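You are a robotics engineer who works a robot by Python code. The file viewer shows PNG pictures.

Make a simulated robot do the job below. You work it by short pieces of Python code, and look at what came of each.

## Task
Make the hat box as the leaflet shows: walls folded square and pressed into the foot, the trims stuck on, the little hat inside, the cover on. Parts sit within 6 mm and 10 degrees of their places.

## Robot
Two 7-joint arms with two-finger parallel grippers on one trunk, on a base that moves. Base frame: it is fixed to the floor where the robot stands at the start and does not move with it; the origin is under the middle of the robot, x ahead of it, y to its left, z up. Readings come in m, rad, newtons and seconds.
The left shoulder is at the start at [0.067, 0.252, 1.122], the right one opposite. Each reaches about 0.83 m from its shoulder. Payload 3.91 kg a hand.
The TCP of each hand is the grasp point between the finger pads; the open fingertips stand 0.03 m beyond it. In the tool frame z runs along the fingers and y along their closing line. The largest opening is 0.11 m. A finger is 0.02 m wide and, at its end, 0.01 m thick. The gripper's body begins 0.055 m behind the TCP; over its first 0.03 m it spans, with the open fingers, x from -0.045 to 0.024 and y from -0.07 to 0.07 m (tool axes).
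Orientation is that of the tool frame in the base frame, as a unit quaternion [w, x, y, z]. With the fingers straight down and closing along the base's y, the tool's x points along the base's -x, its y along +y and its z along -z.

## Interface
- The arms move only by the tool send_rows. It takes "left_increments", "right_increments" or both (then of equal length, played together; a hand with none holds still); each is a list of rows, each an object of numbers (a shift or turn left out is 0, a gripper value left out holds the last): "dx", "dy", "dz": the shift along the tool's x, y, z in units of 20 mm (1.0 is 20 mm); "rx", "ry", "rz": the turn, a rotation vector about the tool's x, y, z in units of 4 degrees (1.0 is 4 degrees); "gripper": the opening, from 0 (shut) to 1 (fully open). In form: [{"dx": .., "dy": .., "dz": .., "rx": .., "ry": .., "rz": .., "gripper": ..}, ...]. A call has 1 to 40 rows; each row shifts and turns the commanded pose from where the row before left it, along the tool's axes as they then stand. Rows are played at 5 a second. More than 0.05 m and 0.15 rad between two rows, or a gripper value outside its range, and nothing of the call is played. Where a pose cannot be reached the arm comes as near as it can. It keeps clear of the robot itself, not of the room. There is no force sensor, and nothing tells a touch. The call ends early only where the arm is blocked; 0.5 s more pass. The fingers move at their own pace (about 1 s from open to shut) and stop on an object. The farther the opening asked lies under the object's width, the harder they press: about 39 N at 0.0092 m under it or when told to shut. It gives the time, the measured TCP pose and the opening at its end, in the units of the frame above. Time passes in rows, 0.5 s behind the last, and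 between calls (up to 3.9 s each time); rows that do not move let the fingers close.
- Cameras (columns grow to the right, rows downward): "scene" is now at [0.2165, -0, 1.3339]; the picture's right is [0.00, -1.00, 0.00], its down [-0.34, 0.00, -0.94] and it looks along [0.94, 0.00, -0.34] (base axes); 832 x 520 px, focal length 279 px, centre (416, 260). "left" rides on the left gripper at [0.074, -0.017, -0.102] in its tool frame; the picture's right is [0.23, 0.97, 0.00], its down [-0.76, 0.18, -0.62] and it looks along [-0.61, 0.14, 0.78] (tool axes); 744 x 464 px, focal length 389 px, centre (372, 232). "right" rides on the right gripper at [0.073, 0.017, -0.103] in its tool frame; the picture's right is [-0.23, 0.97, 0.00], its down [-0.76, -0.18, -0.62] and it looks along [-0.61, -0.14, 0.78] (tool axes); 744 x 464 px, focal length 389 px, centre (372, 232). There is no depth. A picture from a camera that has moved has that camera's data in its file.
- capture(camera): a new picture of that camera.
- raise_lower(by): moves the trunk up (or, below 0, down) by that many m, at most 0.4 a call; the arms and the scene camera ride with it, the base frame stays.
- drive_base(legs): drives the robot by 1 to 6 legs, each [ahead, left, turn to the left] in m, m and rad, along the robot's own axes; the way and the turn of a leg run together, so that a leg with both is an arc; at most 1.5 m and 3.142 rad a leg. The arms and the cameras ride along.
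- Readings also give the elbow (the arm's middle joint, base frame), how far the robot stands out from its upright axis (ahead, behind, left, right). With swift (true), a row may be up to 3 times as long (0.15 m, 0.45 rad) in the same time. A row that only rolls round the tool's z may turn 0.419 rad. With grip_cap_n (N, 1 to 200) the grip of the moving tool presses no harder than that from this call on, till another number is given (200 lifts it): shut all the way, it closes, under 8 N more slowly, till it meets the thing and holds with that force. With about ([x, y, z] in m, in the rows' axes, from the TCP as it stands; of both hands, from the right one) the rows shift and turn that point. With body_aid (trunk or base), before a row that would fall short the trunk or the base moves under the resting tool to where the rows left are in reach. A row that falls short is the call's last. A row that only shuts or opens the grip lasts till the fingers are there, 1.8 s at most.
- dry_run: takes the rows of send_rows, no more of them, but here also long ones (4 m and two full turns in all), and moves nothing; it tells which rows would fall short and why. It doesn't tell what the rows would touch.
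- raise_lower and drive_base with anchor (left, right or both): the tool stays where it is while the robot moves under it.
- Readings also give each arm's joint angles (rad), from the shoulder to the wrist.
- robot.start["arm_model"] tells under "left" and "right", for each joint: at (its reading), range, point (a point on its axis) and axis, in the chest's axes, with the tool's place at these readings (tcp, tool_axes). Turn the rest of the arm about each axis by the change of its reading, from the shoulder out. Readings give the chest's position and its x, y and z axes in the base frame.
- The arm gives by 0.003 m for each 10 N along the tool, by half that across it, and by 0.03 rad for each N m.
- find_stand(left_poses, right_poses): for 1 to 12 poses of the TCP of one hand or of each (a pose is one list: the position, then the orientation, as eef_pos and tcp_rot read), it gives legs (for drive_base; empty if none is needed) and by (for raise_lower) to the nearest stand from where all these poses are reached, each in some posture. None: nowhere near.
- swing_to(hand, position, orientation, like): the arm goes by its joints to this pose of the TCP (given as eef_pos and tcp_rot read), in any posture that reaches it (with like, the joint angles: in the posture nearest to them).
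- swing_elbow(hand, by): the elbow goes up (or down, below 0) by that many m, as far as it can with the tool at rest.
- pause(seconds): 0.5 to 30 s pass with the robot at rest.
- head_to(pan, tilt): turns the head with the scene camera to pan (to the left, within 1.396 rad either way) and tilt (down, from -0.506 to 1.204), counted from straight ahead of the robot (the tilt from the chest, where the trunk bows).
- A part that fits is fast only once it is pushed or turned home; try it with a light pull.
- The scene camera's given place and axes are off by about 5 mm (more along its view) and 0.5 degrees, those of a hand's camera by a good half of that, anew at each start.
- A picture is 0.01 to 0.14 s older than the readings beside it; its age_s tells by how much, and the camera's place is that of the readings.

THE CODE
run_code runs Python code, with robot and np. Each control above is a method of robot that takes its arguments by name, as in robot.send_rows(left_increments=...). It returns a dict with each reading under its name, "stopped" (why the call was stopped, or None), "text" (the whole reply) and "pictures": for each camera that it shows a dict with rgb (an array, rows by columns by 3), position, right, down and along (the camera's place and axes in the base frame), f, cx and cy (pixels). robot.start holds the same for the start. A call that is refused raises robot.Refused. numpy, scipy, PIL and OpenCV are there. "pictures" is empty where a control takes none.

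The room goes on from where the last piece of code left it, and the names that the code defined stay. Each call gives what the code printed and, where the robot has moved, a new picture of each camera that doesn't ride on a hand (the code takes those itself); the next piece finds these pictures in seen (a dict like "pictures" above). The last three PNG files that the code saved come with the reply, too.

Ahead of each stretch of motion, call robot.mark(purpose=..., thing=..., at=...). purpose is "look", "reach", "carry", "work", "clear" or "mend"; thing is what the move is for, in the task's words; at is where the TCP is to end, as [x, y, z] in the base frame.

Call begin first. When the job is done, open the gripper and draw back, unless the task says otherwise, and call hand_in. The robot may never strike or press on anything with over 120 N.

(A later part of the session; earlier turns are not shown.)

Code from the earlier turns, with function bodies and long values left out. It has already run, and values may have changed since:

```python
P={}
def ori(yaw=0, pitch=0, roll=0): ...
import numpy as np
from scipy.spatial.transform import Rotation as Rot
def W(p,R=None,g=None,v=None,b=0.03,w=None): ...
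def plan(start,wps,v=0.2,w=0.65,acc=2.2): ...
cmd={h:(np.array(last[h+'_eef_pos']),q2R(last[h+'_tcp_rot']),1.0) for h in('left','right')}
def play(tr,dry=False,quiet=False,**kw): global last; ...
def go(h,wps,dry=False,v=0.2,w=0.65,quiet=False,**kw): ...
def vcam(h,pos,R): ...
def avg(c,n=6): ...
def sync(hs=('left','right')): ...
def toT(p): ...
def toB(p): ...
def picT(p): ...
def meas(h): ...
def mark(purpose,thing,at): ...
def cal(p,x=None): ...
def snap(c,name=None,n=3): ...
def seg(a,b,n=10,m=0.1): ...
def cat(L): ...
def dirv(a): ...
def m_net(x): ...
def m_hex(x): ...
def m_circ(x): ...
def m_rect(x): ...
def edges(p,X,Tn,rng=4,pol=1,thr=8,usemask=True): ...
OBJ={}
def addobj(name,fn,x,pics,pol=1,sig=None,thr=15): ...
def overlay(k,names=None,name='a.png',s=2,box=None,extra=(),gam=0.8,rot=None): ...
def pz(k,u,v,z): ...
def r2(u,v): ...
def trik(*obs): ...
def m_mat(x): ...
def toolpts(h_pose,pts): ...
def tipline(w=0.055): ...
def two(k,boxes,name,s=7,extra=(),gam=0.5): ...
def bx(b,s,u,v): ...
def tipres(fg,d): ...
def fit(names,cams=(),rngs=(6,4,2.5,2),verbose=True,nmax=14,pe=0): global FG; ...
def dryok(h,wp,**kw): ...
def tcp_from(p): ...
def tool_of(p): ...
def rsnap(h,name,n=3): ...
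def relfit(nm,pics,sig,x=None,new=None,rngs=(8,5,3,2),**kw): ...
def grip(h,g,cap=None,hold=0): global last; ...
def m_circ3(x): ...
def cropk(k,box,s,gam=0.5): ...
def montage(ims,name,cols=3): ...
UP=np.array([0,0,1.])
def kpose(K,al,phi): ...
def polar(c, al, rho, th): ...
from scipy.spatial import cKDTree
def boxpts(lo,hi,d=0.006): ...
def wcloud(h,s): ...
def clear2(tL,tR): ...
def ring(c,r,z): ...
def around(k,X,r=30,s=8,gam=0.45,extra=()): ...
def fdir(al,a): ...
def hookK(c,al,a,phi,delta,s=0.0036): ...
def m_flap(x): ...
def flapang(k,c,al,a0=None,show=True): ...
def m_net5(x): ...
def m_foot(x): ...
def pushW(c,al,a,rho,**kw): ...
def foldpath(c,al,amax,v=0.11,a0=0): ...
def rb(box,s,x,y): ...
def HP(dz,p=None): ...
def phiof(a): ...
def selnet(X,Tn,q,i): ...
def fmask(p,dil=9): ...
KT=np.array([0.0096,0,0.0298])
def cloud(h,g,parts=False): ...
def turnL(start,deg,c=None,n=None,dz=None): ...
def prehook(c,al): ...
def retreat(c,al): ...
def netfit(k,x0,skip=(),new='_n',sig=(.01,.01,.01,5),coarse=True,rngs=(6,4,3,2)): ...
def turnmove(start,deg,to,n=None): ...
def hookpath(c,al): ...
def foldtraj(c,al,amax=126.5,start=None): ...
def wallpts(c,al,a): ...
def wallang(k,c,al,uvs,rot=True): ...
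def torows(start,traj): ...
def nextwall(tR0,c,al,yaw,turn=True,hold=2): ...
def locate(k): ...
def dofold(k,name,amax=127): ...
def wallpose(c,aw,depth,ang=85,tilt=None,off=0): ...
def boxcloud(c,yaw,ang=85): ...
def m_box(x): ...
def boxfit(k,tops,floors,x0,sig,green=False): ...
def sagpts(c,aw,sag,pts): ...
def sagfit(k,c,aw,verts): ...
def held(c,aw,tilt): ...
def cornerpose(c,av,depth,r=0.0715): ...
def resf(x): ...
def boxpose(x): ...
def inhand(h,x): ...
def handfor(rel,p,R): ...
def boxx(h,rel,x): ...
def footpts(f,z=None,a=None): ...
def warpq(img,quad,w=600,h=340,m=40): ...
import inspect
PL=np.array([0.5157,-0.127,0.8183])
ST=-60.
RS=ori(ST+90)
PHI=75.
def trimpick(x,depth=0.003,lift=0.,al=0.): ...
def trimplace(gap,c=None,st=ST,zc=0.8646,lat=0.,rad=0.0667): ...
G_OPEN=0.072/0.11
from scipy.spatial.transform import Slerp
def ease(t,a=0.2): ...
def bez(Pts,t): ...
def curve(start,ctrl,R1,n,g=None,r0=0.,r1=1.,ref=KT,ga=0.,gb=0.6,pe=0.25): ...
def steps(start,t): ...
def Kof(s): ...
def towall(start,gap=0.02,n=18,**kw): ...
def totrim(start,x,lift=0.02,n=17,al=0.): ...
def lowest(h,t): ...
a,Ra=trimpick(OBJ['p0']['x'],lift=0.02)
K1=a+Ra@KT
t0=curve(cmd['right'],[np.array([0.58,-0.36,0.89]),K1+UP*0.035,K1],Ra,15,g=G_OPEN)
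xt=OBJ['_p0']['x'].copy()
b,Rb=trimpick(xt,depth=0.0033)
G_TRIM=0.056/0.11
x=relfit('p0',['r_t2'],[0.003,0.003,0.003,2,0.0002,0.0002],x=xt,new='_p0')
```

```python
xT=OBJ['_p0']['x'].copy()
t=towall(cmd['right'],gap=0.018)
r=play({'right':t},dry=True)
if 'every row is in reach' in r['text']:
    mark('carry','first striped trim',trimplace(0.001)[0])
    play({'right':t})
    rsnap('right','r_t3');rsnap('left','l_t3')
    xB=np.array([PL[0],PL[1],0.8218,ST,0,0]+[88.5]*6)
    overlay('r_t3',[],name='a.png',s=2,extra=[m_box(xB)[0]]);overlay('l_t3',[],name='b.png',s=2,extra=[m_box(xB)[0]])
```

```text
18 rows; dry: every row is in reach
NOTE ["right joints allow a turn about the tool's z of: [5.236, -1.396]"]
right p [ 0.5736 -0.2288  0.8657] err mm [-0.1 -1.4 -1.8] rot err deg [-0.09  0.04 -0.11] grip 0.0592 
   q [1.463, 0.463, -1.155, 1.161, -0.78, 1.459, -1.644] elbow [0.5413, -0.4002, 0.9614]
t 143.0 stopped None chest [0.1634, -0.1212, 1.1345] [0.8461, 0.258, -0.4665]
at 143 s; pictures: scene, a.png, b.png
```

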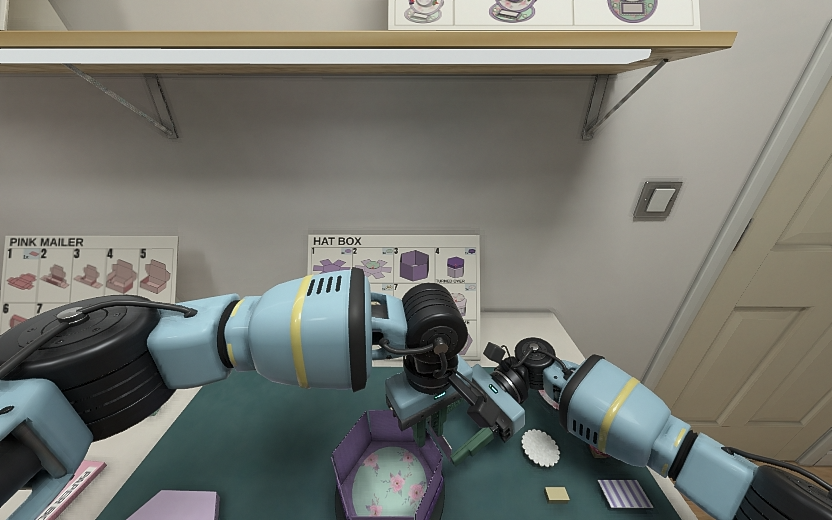

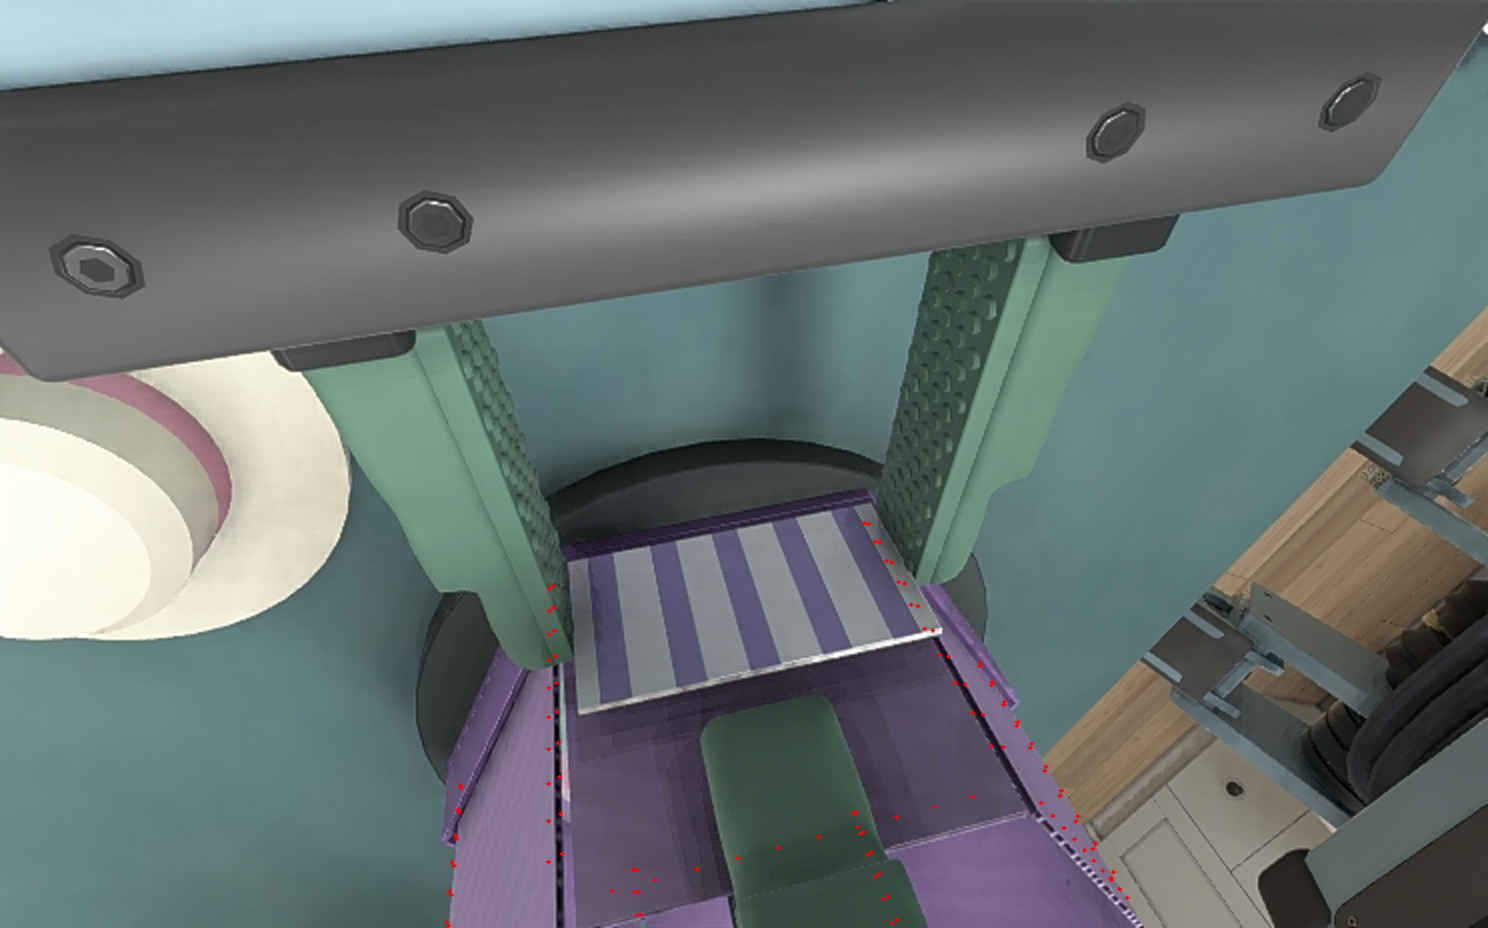

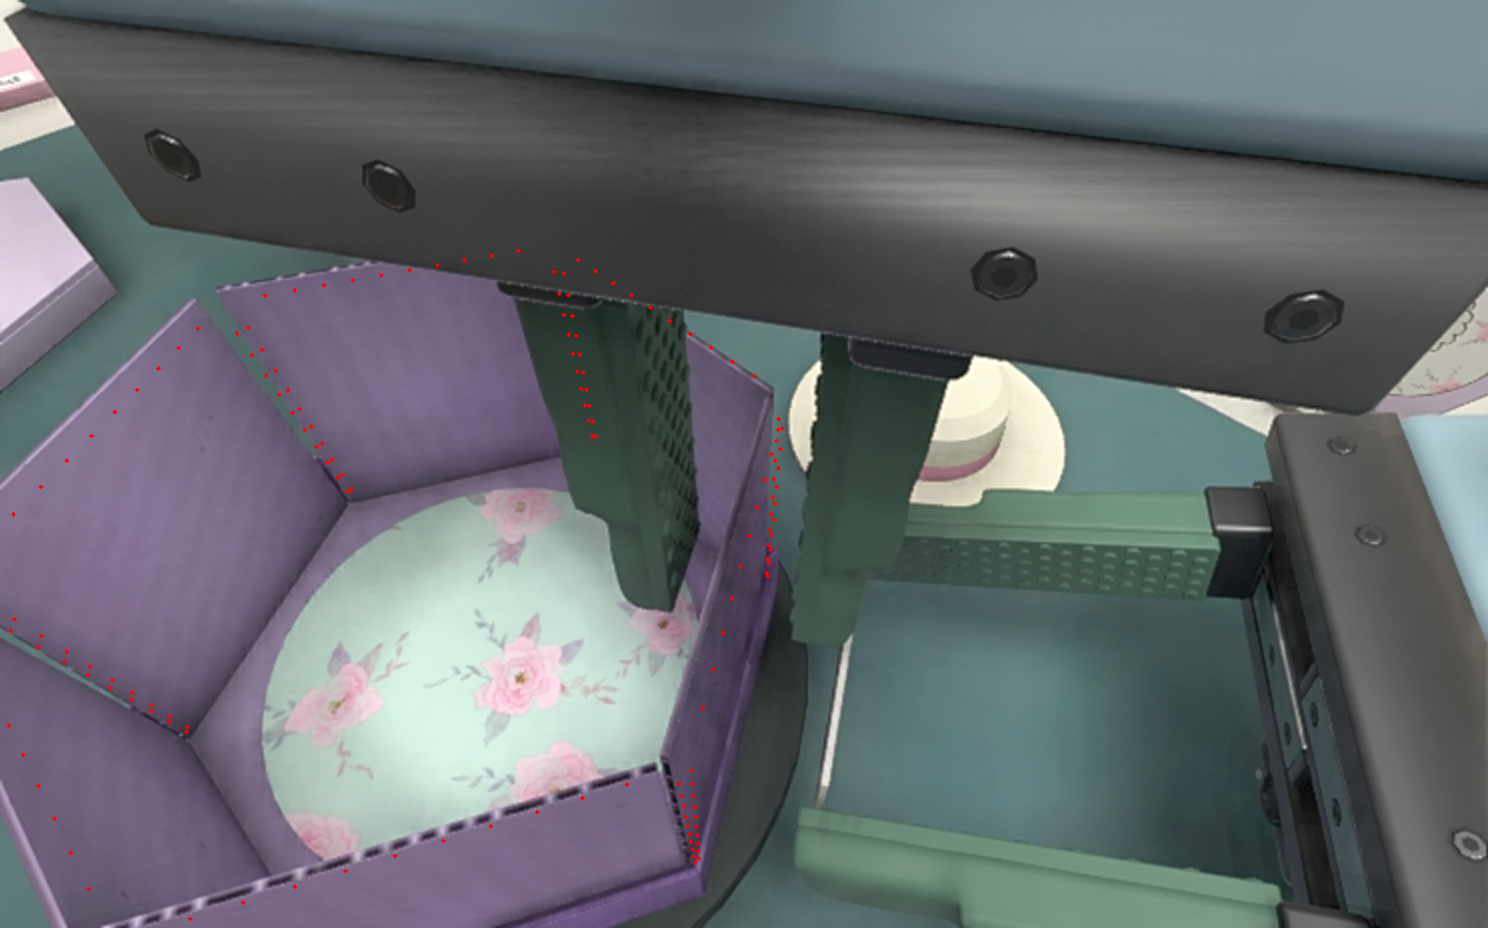

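```python
overlay('r_t3',[],name='a.png',s=5,box=(200,0,490,230),gam=0.6)
overlay('l_t3',[],name='b.png',s=5,box=(300,0,520,300),gam=0.6)
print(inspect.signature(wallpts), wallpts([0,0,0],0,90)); print(r2(0,0),r2(1488,928))
print(P['r_t3']['shift'],P['l_t3']['shift'])
```

```text
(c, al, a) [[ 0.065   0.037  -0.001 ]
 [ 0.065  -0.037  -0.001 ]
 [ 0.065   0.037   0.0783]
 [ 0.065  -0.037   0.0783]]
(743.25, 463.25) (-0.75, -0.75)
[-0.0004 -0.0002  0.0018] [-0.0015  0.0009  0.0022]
at 143 s; pictures: a.png, b.png
```

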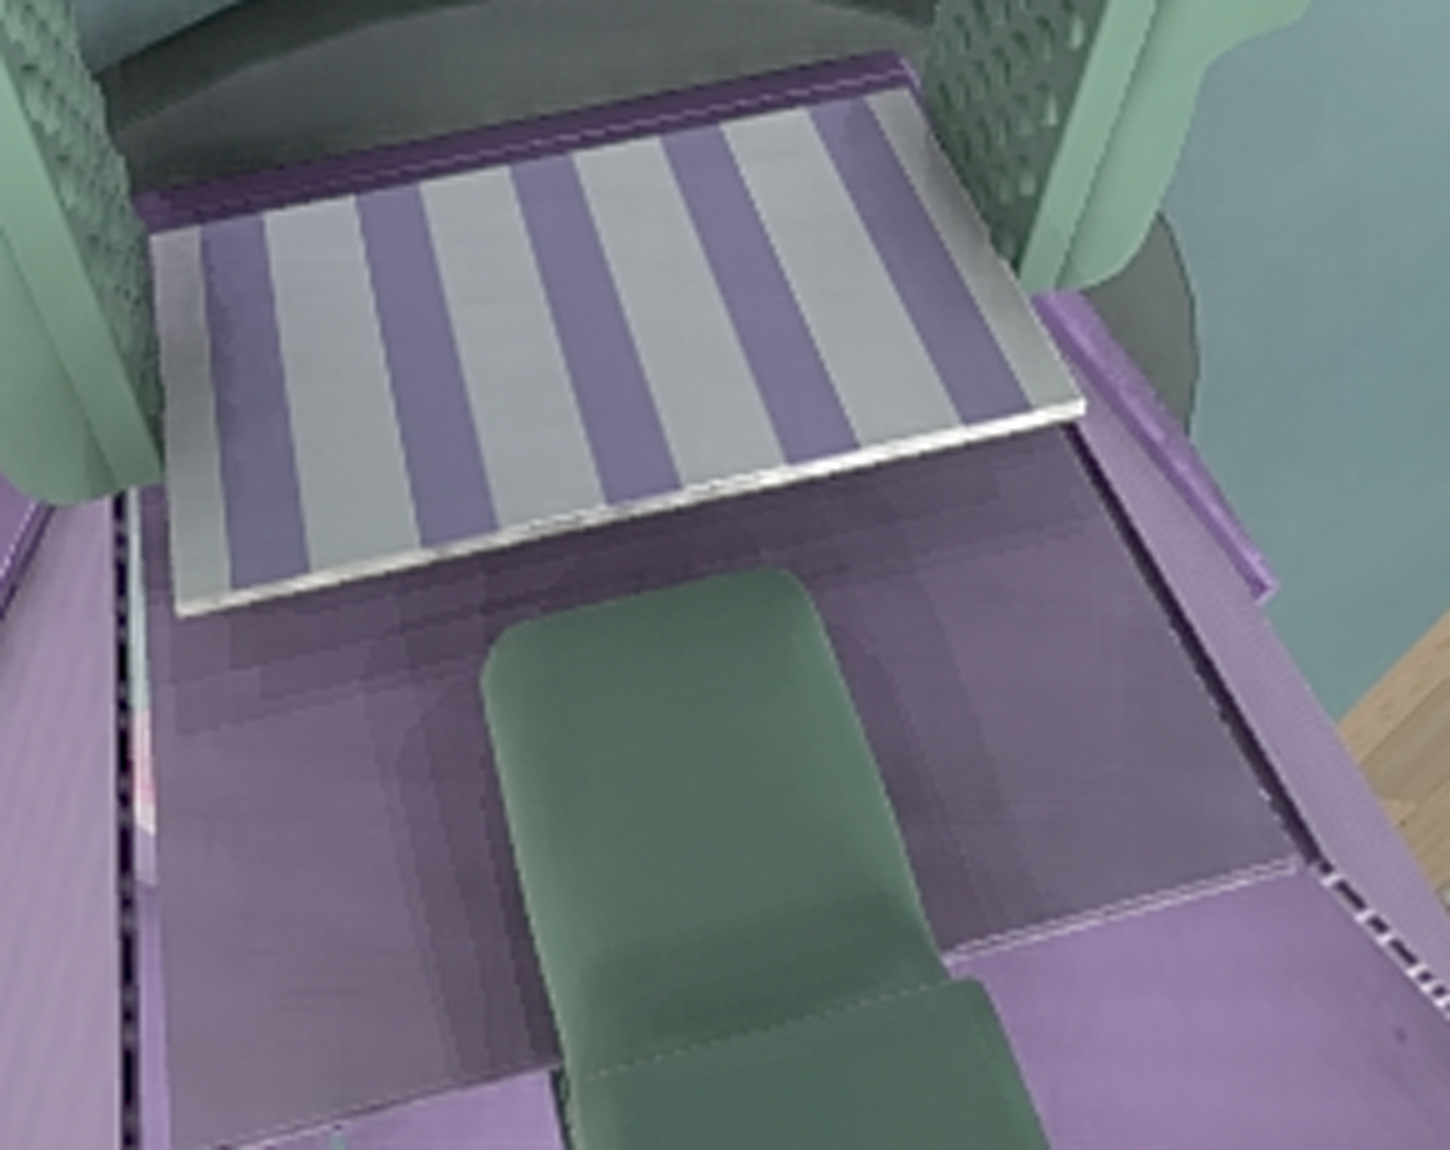

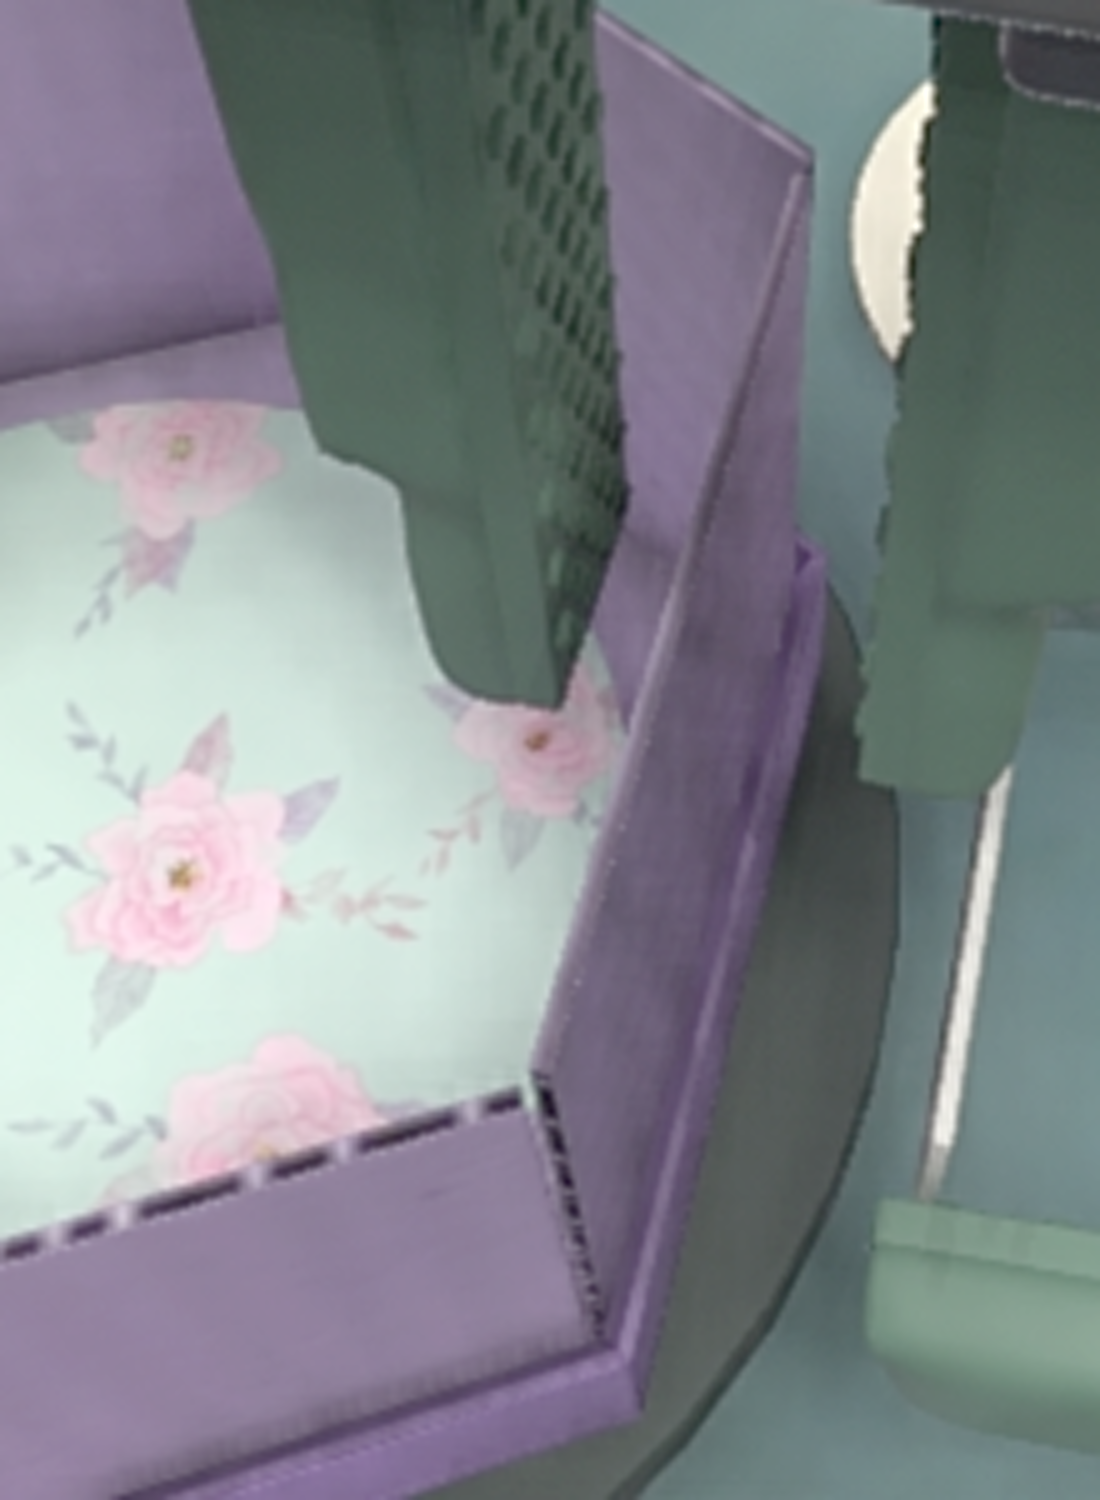

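```python
def rc(X,Y,box,s): return np.array([box[2]-(X+0.5)/s-0.5,box[3]-(Y+0.5)/s-0.5])
def sta(X,c=None):
    X=np.asarray(X);c=PL if c is None else c
    return np.array([(X-c)@dirv(ST),(X-c)@dirv(ST+90),X[2]])
def unsta(r,l,z): return np.array([PL[0],PL[1],0])+dirv(ST)*r+dirv(ST+90)*l+UP*z
def ray(q,uv):
    d=q['along']+q['right']*(uv[0]-q['cx'])/q['f']+q['down']*(uv[1]-q['cy'])/q['f'];return d/np.linalg.norm(d)
def hit(q,uv,P0,n):
    d=ray(q,uv);return q['position']+d*((np.asarray(P0)-q['position'])@n)/(d@n)
qL=cal(P['l_t3']);bL=(300,0,520,300);qR=cal(P['r_t3']);bR=(200,0,490,230)
for z in (0.900,0.902,0.904):
    a=hit(qL,rc(541,1072,bL,5),[0,0,z],UP);b=hit(qL,rc(798,178,bL,5),[0,0,z],UP)
    print('L',z,sta(a),sta(b),np.linalg.norm(a-b))
for r in (0.063,0.065,0.067):
    print('R',r,[np.round(sta(hit(qR,rc(X,Y,bR,5),unsta(r,0,0),dirv(ST))),4)[1:] for X,Y in [(1297,858),(560,1062),(200,1146),(141,495),(156,830),(170,1140),(1058,428),(1292,850)]])
# trim in the right hand
for r in (0.086,0.088,0.090):
    print('T',r,[np.round(sta(hit(qR,rc(X,Y,bR,5),unsta(r,0,0),dirv(ST))),4)[1:] for X,Y in [(151,237),(910,88),(1084,400),(176,603)]])
print('K',sta(Kof(cmd['right'])))
print('trim top edge from left',[sta(hit(qL,rc(X,Y,bL,5),[0,0,0.8825],UP)) for X,Y in [(940,1145),(997,790)]])
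```

```text
L 0.9 [ 0.0634 -0.0382  0.9   ] [0.0632 0.0374 0.9   ] 0.07561026402232719
L 0.902 [ 0.0638 -0.0388  0.902 ] [0.0636 0.0356 0.902 ] 0.07434114684124155
L 0.904 [ 0.0641 -0.0394  0.904 ] [0.0639 0.0337 0.904 ] 0.07307202966015582
R 0.063 [array([-0.0386,  0.9026]), array([0.0117, 0.9031]), array([0.0342, 0.9024]), array([0.0357, 0.8506]), array([0.0358, 0.8807]), array([0.036 , 0.9016]), array([-0.0385,  0.8644]), array([-0.0385,  0.902 ])]
R 0.065 [array([-0.0377,  0.9036]), array([0.0118, 0.904 ]), array([0.0339, 0.9033]), array([0.0354, 0.8524]), array([0.0355, 0.882 ]), array([0.0356, 0.9025]), array([-0.0376,  0.866 ]), array([-0.0377,  0.903 ])]
R 0.067 [array([-0.0369,  0.9045]), array([0.0118, 0.9049]), array([0.0336, 0.9043]), array([0.035 , 0.8541]), array([0.0352, 0.8833]), array([0.0353, 0.9035]), array([-0.0368,  0.8675]), array([-0.0368,  0.9039])]
T 0.086 [array([0.0302, 0.8455]), array([-0.0318,  0.8457]), array([-0.0313,  0.8804]), array([0.0301, 0.8802])]
T 0.088 [array([0.0299, 0.8478]), array([-0.0309,  0.848 ]), array([-0.0304,  0.8819]), array([0.0298, 0.8818])]
T 0.09 [array([0.0296, 0.85  ]), array([-0.0299,  0.8502]), array([-0.0295,  0.8835]), array([0.0295, 0.8833])]
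K [0.0847 0.     0.8691]
trim top edge from left [array([ 0.0881, -0.0316,  0.8825]), array([ 0.0881, -0.0051,  0.8825])]
at 143 s; pictures: none, as the robot has not moved
```

```python
KW=unsta(0.0660,-0.0009,0.8691+0.0022)
d,Rd=kpose(KW,ST,PHI)
LP=unsta(0.0657,-0.0014,0.902-0.049+0.0298)
tR=plan(cmd['right'],[W(d,Rd,v=0.04)],0.2,0.65)
tl=plan(cmd['left'],[W(LP,RS,v=0.07)],0.2,0.65)
tL=[cmd['left']]*len(tR)+tl
print(len(tR),len(tl),clear2(tL,tR))
r=play({'left':tL,'right':tR},dry=True)
if 'every row is in reach' in r['text']:
    play({'left':tL,'right':tR})
    rsnap('right','r_t4');rsnap('left','l_t4')
    overlay('r_t4',[],name='a.png',s=5,box=bR,gam=0.6)
    overlay('l_t4',[],name='b.png',s=5,box=(260,40,480,330),gam=0.6)
```

```text
5 5 [25 24 22 21 21 19 18 18 18 18]
10 rows; dry: every row is in reach
NOTE ["left joints allow a turn about the tool's z of: [1.745, -4.189]", "right joints allow a turn about the tool's z of: [5.236, -1.571]"]
left p [ 0.5475 -0.1847  0.8808] err mm [ 0.2 -0.2 -2. ] rot err deg [-0.14  0.21 -0.08] grip 0.0209 
   q [2.005, 0.164, -1.669, 1.569, -1.618, 1.464, -1.21] elbow [0.4169, 0.2439, 1.1059]
right p [ 0.5638 -0.2125  0.8689] err mm [ 0.2 -0.8 -0.8] rot err deg [ 0.01  0.17 -0.12] grip 0.0592 
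   q [1.452, 0.461, -1.157, 1.216, -0.791, 1.414, -1.614] elbow [0.5419, -0.3987, 0.9579]
t 145.3 stopped None chest [0.1635, -0.1213, 1.1345] [0.846, 0.258, -0.4666]
at 145 s; pictures: scene, a.png, b.png
```

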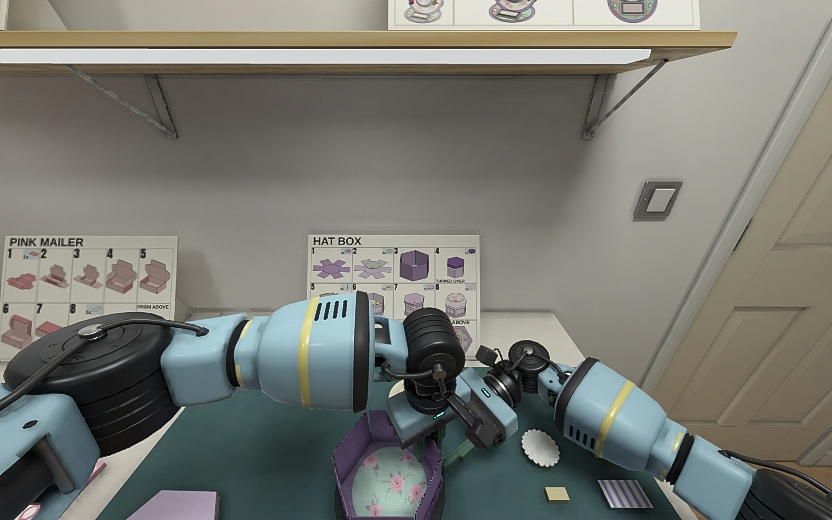

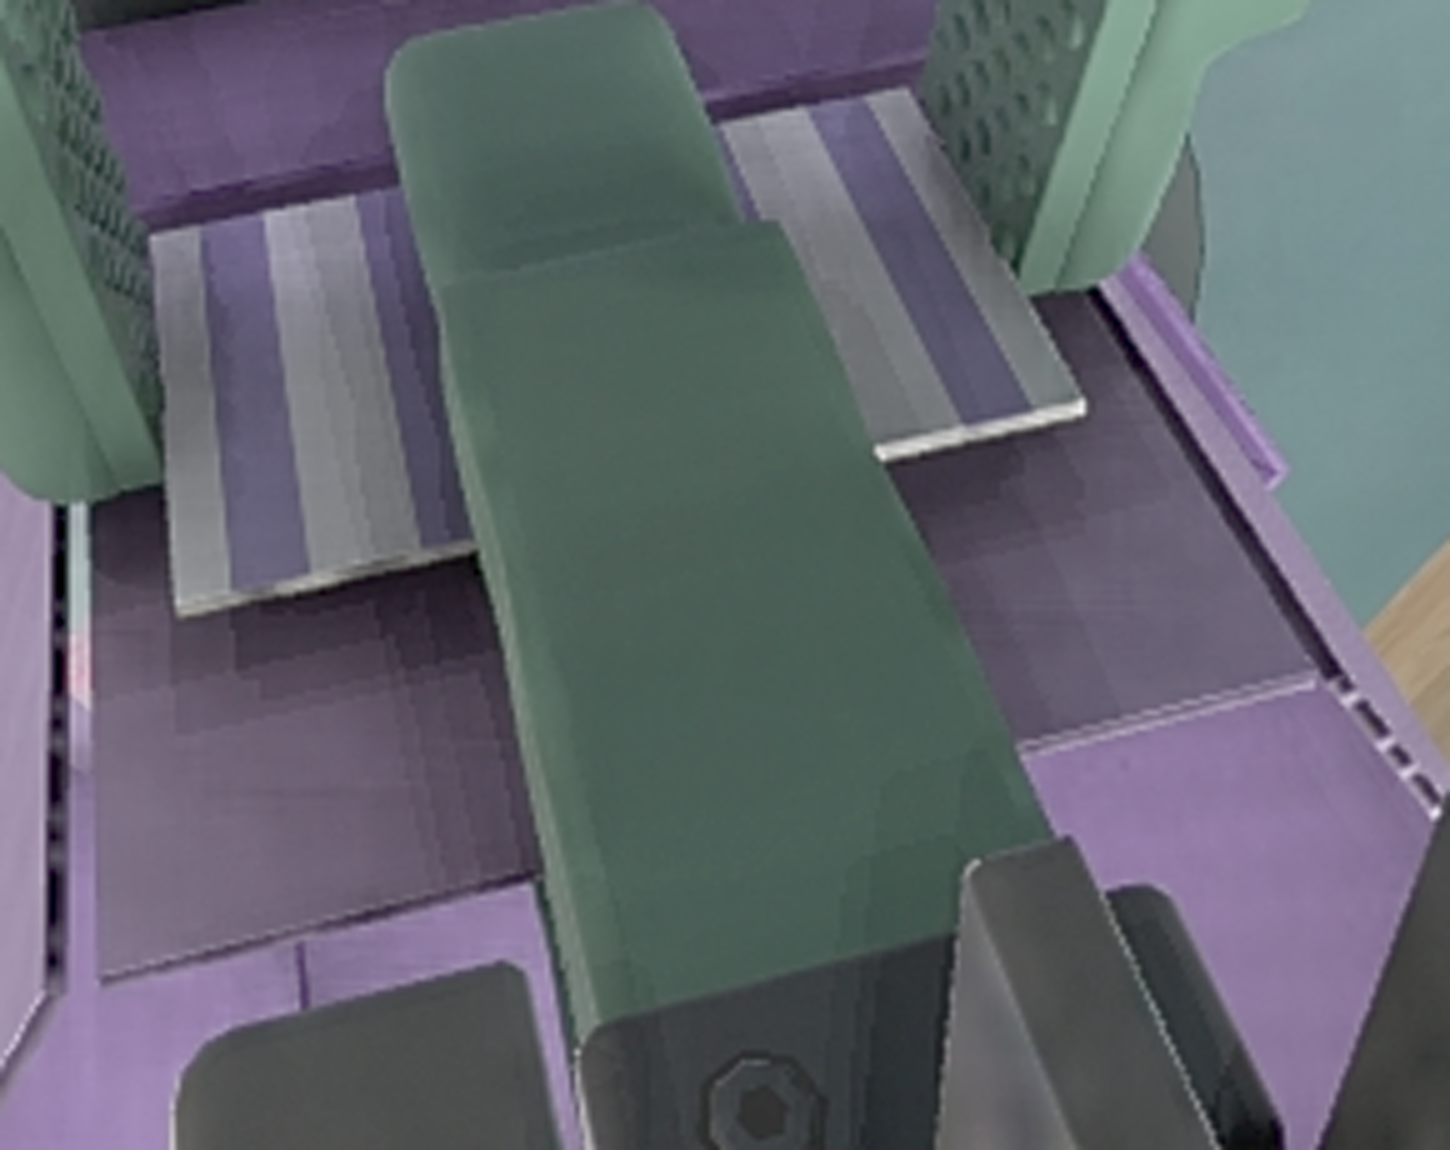

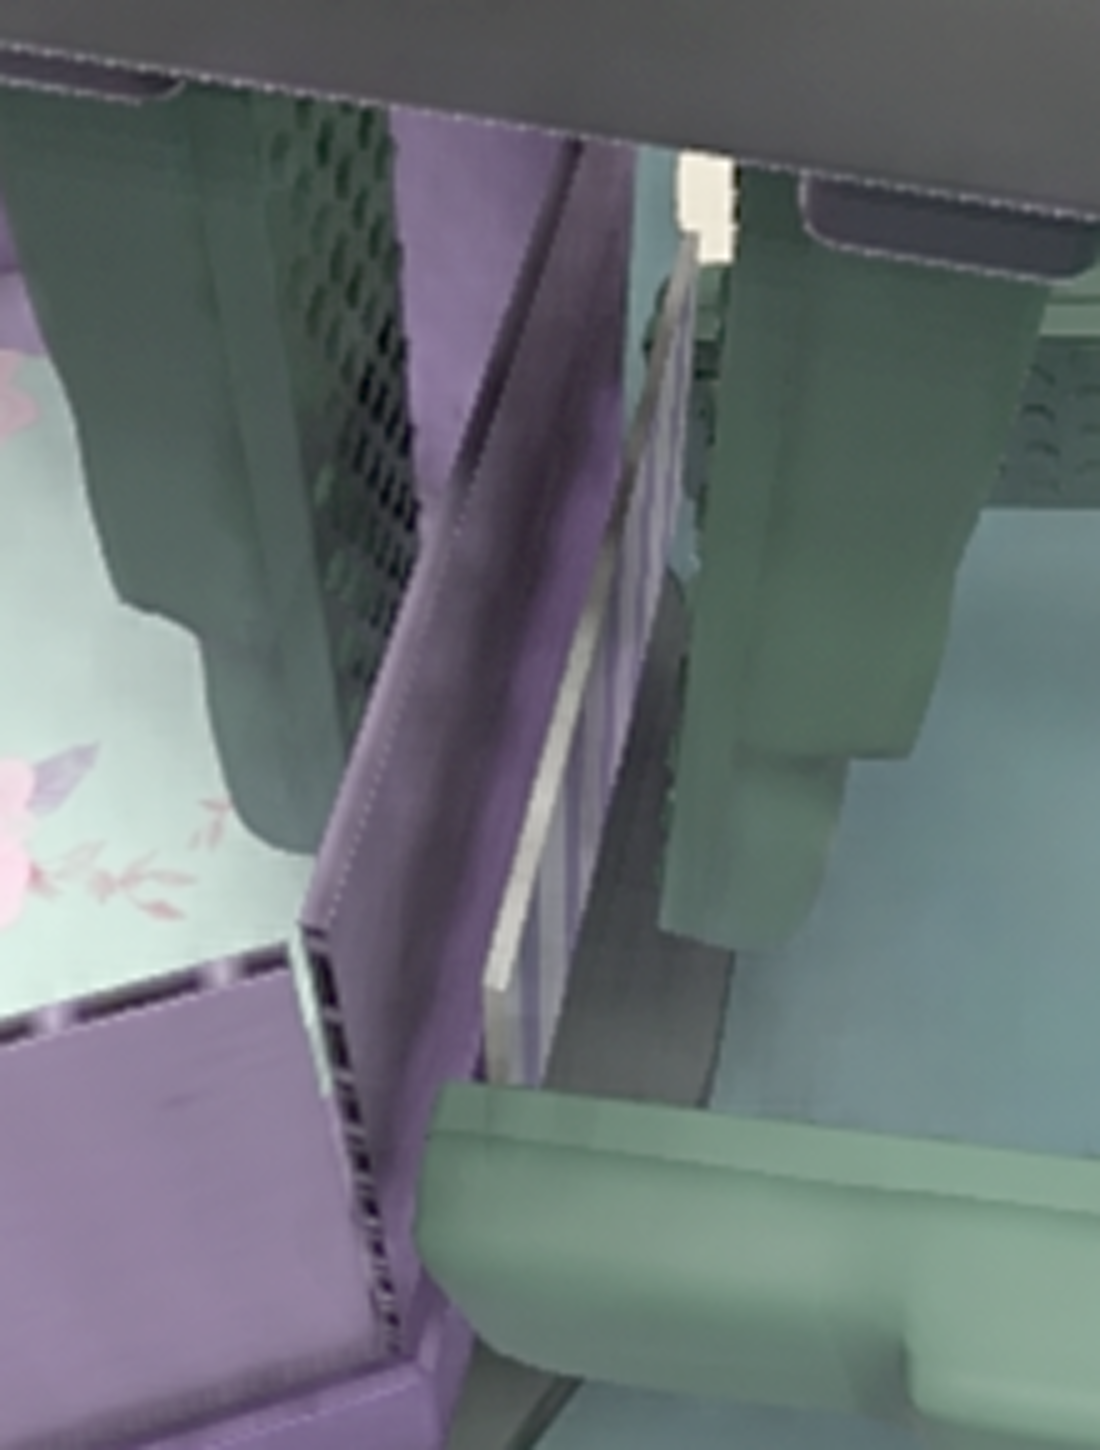

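```python
qL=cal(P['l_t4']);bL2=(260,40,480,330);qR=cal(P['r_t4'])
for z in (0.900,0.902):
    print('L wall',z,[sta(hit(qL,rc(X,Y,bL2,5),[0,0,z],UP)) for X,Y in [(314,925),(574,142)]])
for z in (0.882,0.884,0.886):
    a,b=[hit(qL,rc(X,Y,bL2,5),[0,0,z],UP) for X,Y in [(496,988),(690,236)]];print('L trim',sta(a),sta(b),np.linalg.norm(a-b))
for r in (0.063,0.065,0.067):
    print('R',r,[np.round(sta(hit(qR,rc(X,Y,bR,5),unsta(r,0,0),dirv(ST))),4)[1:] for X,Y in [(1312,677),(105,972),(92,505),(1088,292)]])
for r in (0.0698,):
    print('T',r,[np.round(sta(hit(qR,rc(X,Y,bR,5),unsta(r,0,0),dirv(ST))),4)[1:] for X,Y in [(151,237),(910,88),(1084,400),(176,603)]])
```

```text
L wall 0.9 [array([ 0.0633, -0.0372,  0.9   ]), array([0.0635, 0.0185, 0.9   ])]
L wall 0.902 [array([ 0.0638, -0.0381,  0.902 ]), array([0.0639, 0.0163, 0.902 ])]
L trim [ 0.0701 -0.0306  0.882 ] [0.07   0.0303 0.882 ] 0.060827775640716814
L trim [ 0.0704 -0.0314  0.884 ] [0.0702 0.0282 0.884 ] 0.0596303547687027
L trim [ 0.0706 -0.0323  0.886 ] [0.0705 0.0261 0.886 ] 0.0584329338966887
R 0.063 [array([-0.038 ,  0.9035]), array([0.0352, 0.9027]), array([0.0352, 0.8691]), array([-0.0388,  0.8697])]
R 0.065 [array([-0.0371,  0.9046]), array([0.0348, 0.9038]), array([0.0348, 0.8709]), array([-0.0378,  0.8714])]
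R 0.067 [array([-0.0361,  0.9057]), array([0.0345, 0.905 ]), array([0.0344, 0.8726]), array([-0.0368,  0.8732])]
T 0.0698 [array([0.0289, 0.8505]), array([-0.0315,  0.8509]), array([-0.031 ,  0.8846]), array([0.0289, 0.8843])]
at 145 s; pictures: none, as the robot has not moved
```

```python
mark('work','stick the first trim on the wall',LP)
d2=d-dirv(ST)*0.0014
play({'left':[(LP,RS,0.13),(LP,RS,0.08),(LP,RS,0.03),(LP,RS,0.0),(LP,RS,0.0),(LP,RS,0.0)],'right':[(d2,Rd,G_TRIM)]})
rsnap('right','r_t5');rsnap('left','l_t5')
overlay('r_t5',[],name='a.png',s=5,box=bR,gam=0.6)
overlay('l_t5',[],name='b.png',s=5,box=bL2,gam=0.6)
```

```text
NOTE ["left joints allow a turn about the tool's z of: [1.745, -4.189]", "right joints allow a turn about the tool's z of: [5.236, -1.571]"]
left p [ 0.5472 -0.1845  0.8809] err mm [-0.2  0.1 -1.9] rot err deg [-0.15  0.33 -0.08] grip 0.0015 
   q [2.005, 0.166, -1.669, 1.573, -1.618, 1.464, -1.208] elbow [0.4199, 0.2474, 1.1074]
right p [ 0.5618 -0.2123  0.8686] err mm [-1.1 -1.8 -1.1] rot err deg [-0.09  0.04 -0.11] grip 0.059 
   q [1.45, 0.463, -1.157, 1.223, -0.792, 1.408, -1.611] elbow [0.5395, -0.3998, 0.9589]
t 147.4 stopped None chest [0.1634, -0.1213, 1.1345] [0.846, 0.258, -0.4665]
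at 147 s; pictures: scene, a.png, b.png
```

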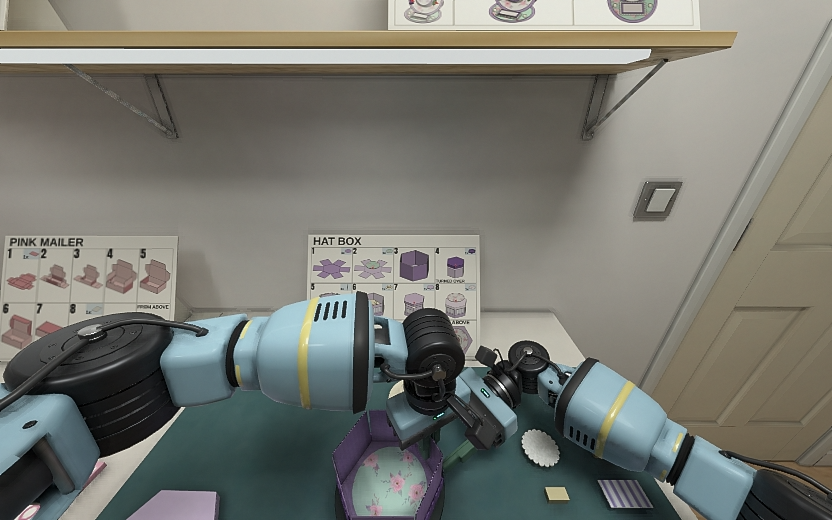

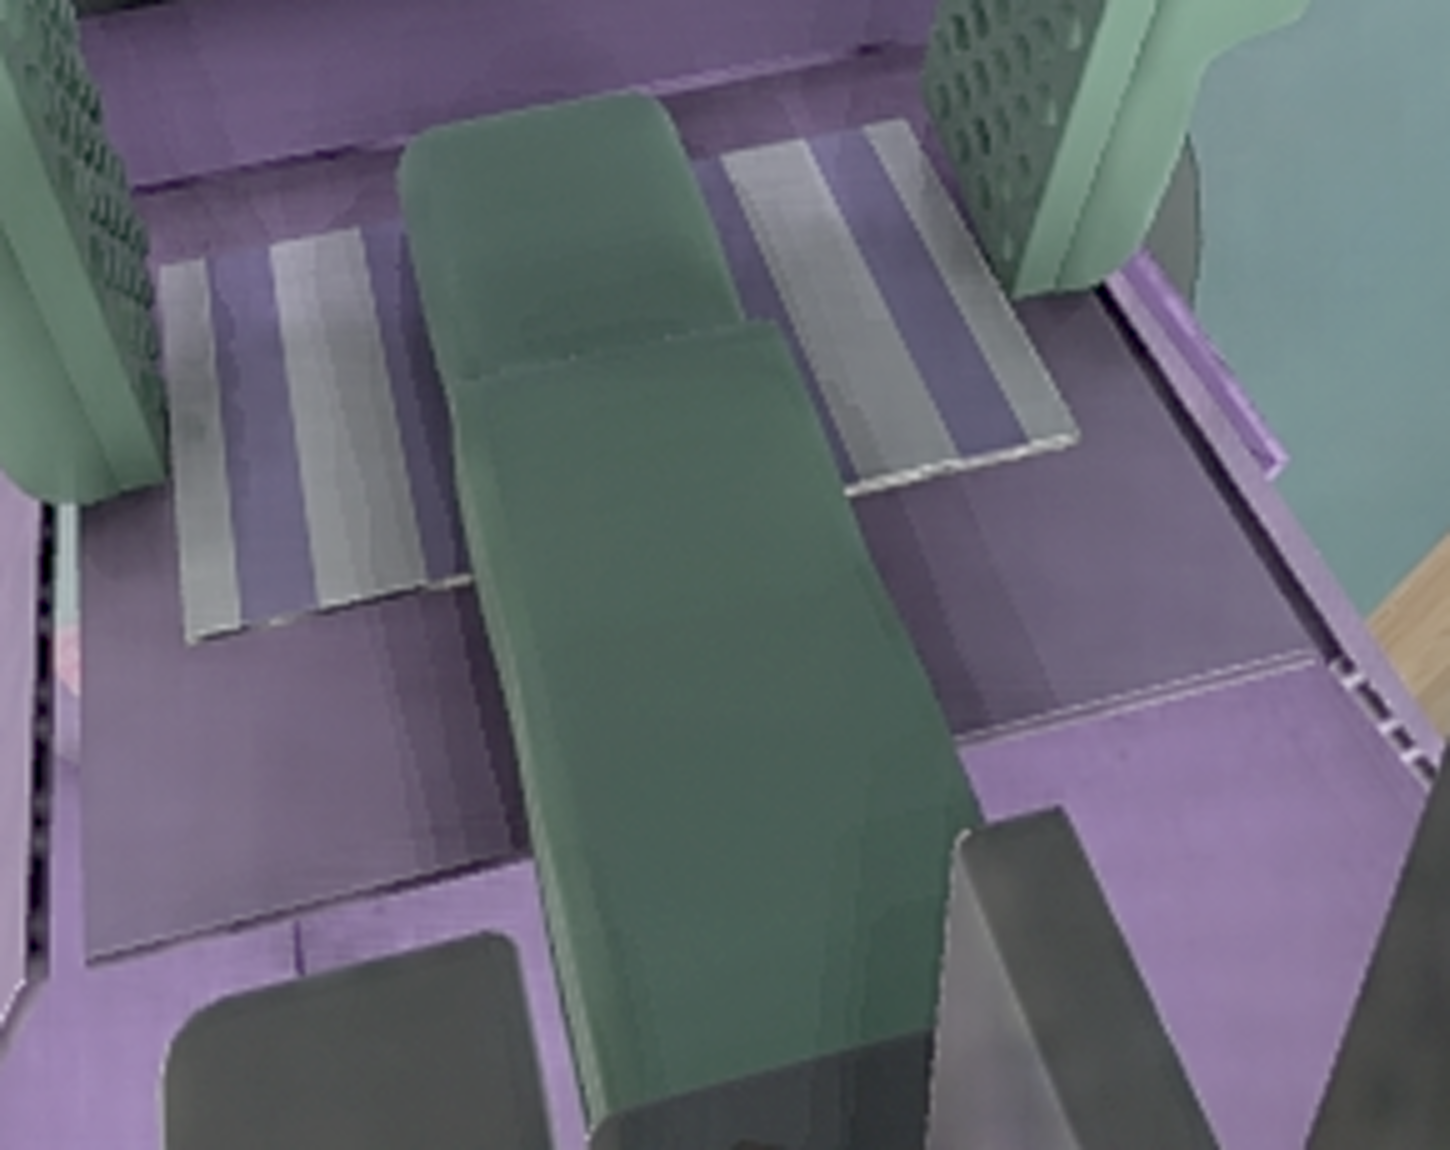

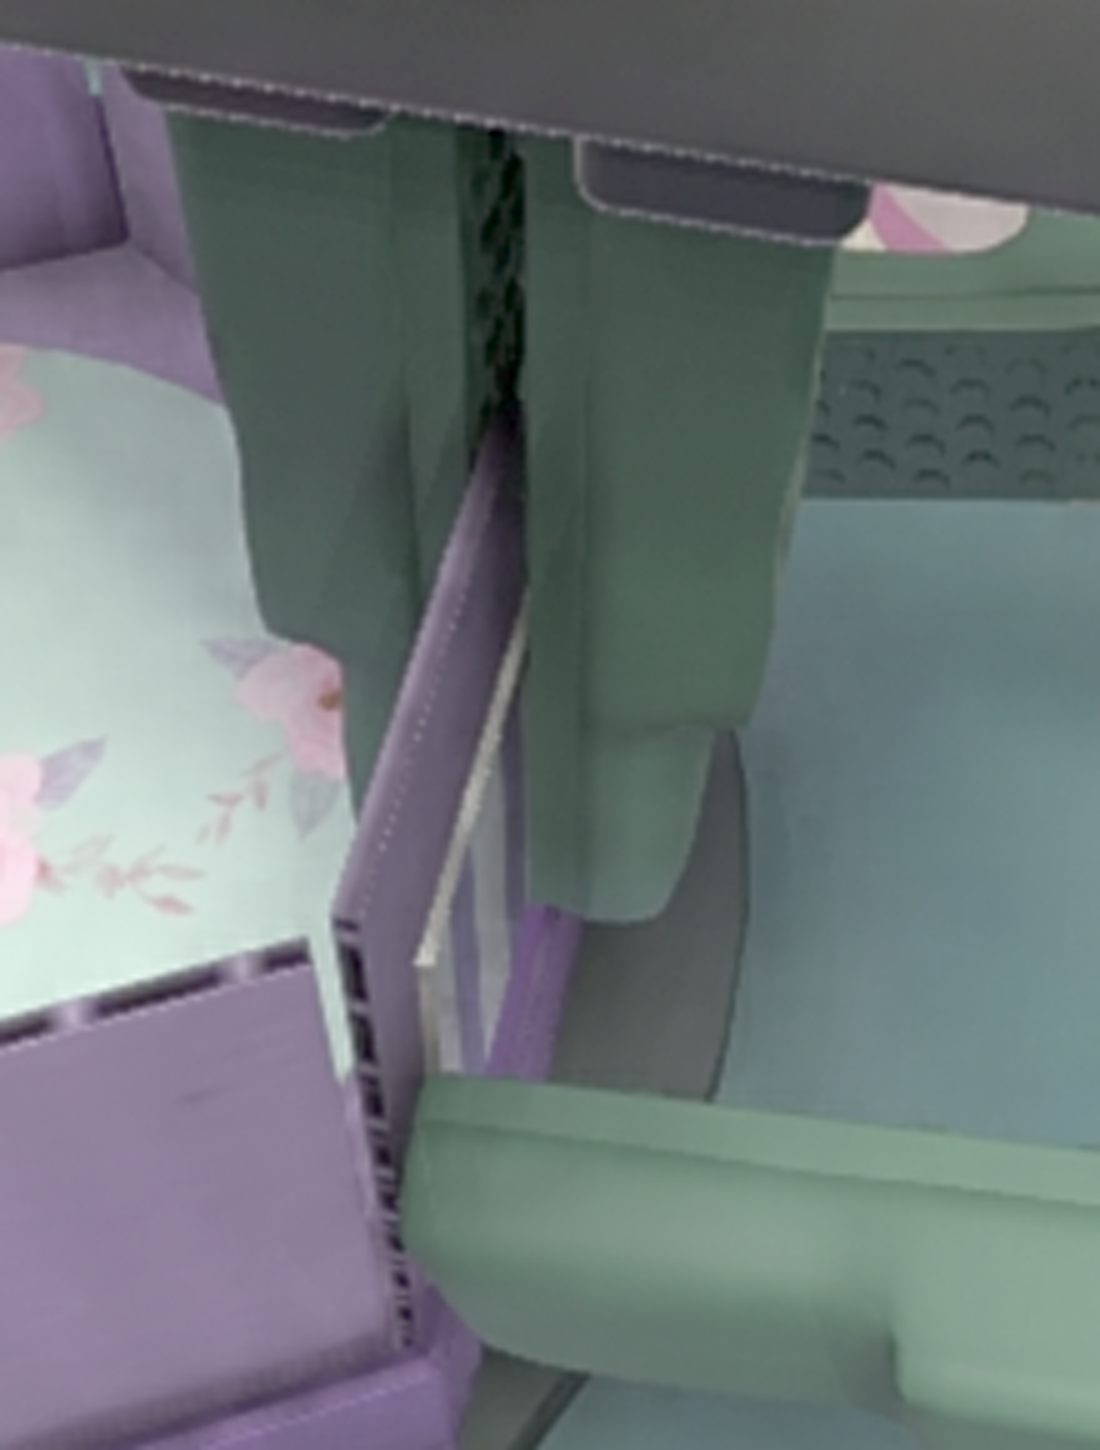

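```python
CB=unsta(0.0001,-0.0014,0)   # box centre, left-cmd frame
ZH=0.9205
def leftcycle(start,wait=5,back=True):
    p0,R0,_=start;c=CB.copy();c0=p0-dirv(ST)*0.0656;c0[2]=0
    out=[start]*wait;n=10
    for k in range(1,n+1):
        f=float(ease(k/n,0.15));a=ST-60*f
        out.append((c0+(c-c0)*f+dirv(a)*0.0656+UP*(p0[2]+0.0003*min(1,k/2)),ori(a+90),0.0))
    pe,Re,_=out[-1];out+=[(pe,Re,0.0),(pe,Re,0.2),(pe+UP*0.001,Re,0.42)]
    if back:
        for k in range(1,n+1):
            f=float(ease(k/n,0.15));a=ST-60+60*f
            g=0.42 if k<8 else [0.34,0.26,0.2][k-8]
            out.append((c+dirv(a)*0.0656+UP*(pe[2]+0.001+(ZH-pe[2]-0.001)*float(ease(min(1,k/7),0.3))),ori(a+90),g))
    return out
OFF=np.array([0.0008,0.0008,0.0006,0,0,0])
def totrim(start,x,n=19,al=0.,depth=0.0033):
    a,Ra=trimpick(x,depth=depth,al=al);K1=a+Ra@KT;K0=Kof(start)
    s=(start[0],start[1],G_OPEN)
    t=curve(s,[K0+dirv(ST)*0.08,K0+dirv(ST)*0.13+UP*0.015,np.array([0.55,-0.38,0.89]),K1+UP*0.06,K1+UP*0.045,K1+UP*0.008],Ra,n,g=G_OPEN,r0=0.06,r1=0.92)
    return [s,s]+t+[(a+UP*0.003,Ra,G_OPEN),(a,Ra,G_OPEN)]
def boxclear(tR,tL):
    out=[]
    for i,s in enumerate(tR):
        L=tL[min(i,len(tL)-1)];yaw=np.degrees(np.arctan2(-L[1][1,0],-L[1][0,0]))-90 if L[2]<0.05 else ST
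        out.append(cKDTree(boxcloud([CB[0],CB[1],0.8218],yaw,89)).query(wcloud('right',s))[0].min())
    return np.round(np.array(out)*1000).astype(int)
tR=totrim(cmd['right'],OBJ['p3']['x']+OFF);tL=leftcycle(cmd['left'])
print(len(tR),len(tL),steps(cmd['right'],tR),steps(cmd['left'],tL));print(clear2(tL,tR));print(boxclear(tR,tL));print(lowest('right',tR))
print(np.round([Kof(s) for s in tR[-8:]],4))
r=play({'left':tL,'right':tR},dry=True)
```

```text
23 28 (np.float64(0.0269), 0.126) (np.float64(0.0103), 0.118)
[ 23  23  26  28  33  47  57  65  75  87 102 115 131 149 166 172 174 174 172 169 167 169 169 168 165 157 151 149]
[  1   1   6  18  34  52  69  84 100 117 134 153 172 190 204 214 219 220 217 216 216 216 216]
[0.838 0.838 0.838 0.84  0.847 0.853 0.854 0.856 0.858 0.86  0.861 0.862 0.861 0.86  0.858 0.854 0.848 0.841 0.834 0.829 0.826 0.821 0.818]
[[ 0.5074 -0.4647  0.8601]
 [ 0.5033 -0.4724  0.8514]
 [ 0.5016 -0.4756  0.8425]
 [ 0.5012 -0.4765  0.8348]
 [ 0.5011 -0.4767  0.829 ]
 [ 0.5011 -0.4767  0.8258]
 [ 0.5011 -0.4767  0.8208]
 [ 0.5011 -0.4767  0.8178]]
28 rows; dry: every row is in reach
at 147 s; pictures: scene
```

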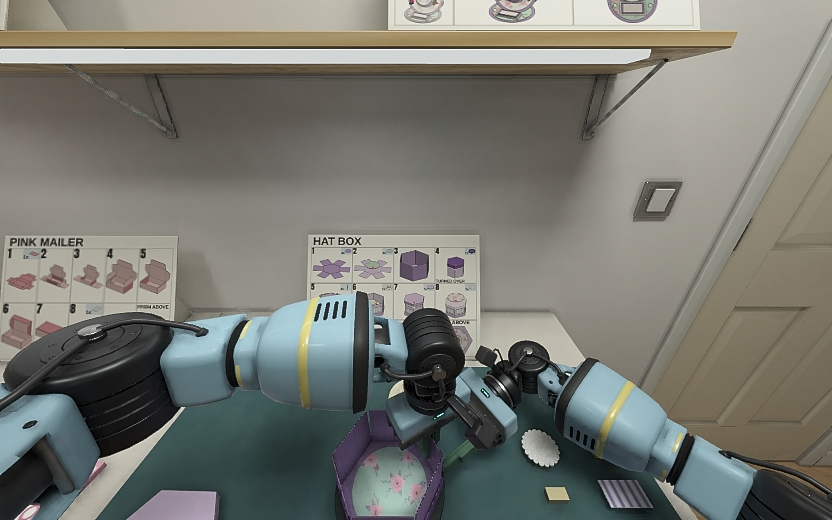

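```python
tLa=tL[:16]+[(tL[15][0],tL[15][1],0.075)]
tLa=tLa+[tLa[-1]]*(len(tR)-len(tLa))
mark('reach','second striped trim (left hand turns the box to the next wall)',tR[-1][0])
play({'left':tLa,'right':tR},grip_cap_n=200)
rsnap('right','r_t6');rsnap('left','l_t6')
x=relfit('p3',['r_t6'],[0.003,0.003,0.003,2,0.0002,0.0002],x=OBJ['p3']['x']+OFF,new='_p');print(np.round(x,4),'rel K',np.round((x[:3]-Kof(cmd['right']))*1000,1))
overlay('r_t6',['_p'],name='a.png',s=2)
overlay('l_t6',[],name='b.png',s=5,box=bL2,gam=0.6)
```

```text
NOTE ["left joints allow a turn about the tool's z of: [0.873, -5.061]", "right joints allow a turn about the tool's z of: [5.236, -0.873]"]
left p [ 0.482  -0.1845  0.8816] err mm [ 0.3  0.1 -1.5] rot err deg [ 0.11 -0.05  0.03] grip 0.0087 
   q [2.025, 0.187, -1.696, 1.81, -1.632, 1.454, -2.035] elbow [0.4162, 0.2542, 1.1096]
right p [ 0.5028 -0.477   0.8483] err mm [ 0.2 -0.3 -0.7] rot err deg [-0.05  0.37 -0.09] grip 0.0721 
   q [1.613, 1.223, -1.391, 2.231, -2.056, 1.34, -2.096] elbow [0.4654, -0.6083, 1.0702]
t 152.5 stopped None chest [0.1634, -0.1213, 1.1343] [0.8459, 0.2579, -0.4668]
_p [ 0.5049 -0.477   0.8202 -0.3292  0.0352  0.0608] r_t6:40/0.07
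[ 0.5049 -0.477   0.8202 -0.3292  0.0352  0.0608] rel K [ 3.8 -0.3  2.4]
at 153 s; pictures: scene, a.png, b.png
```

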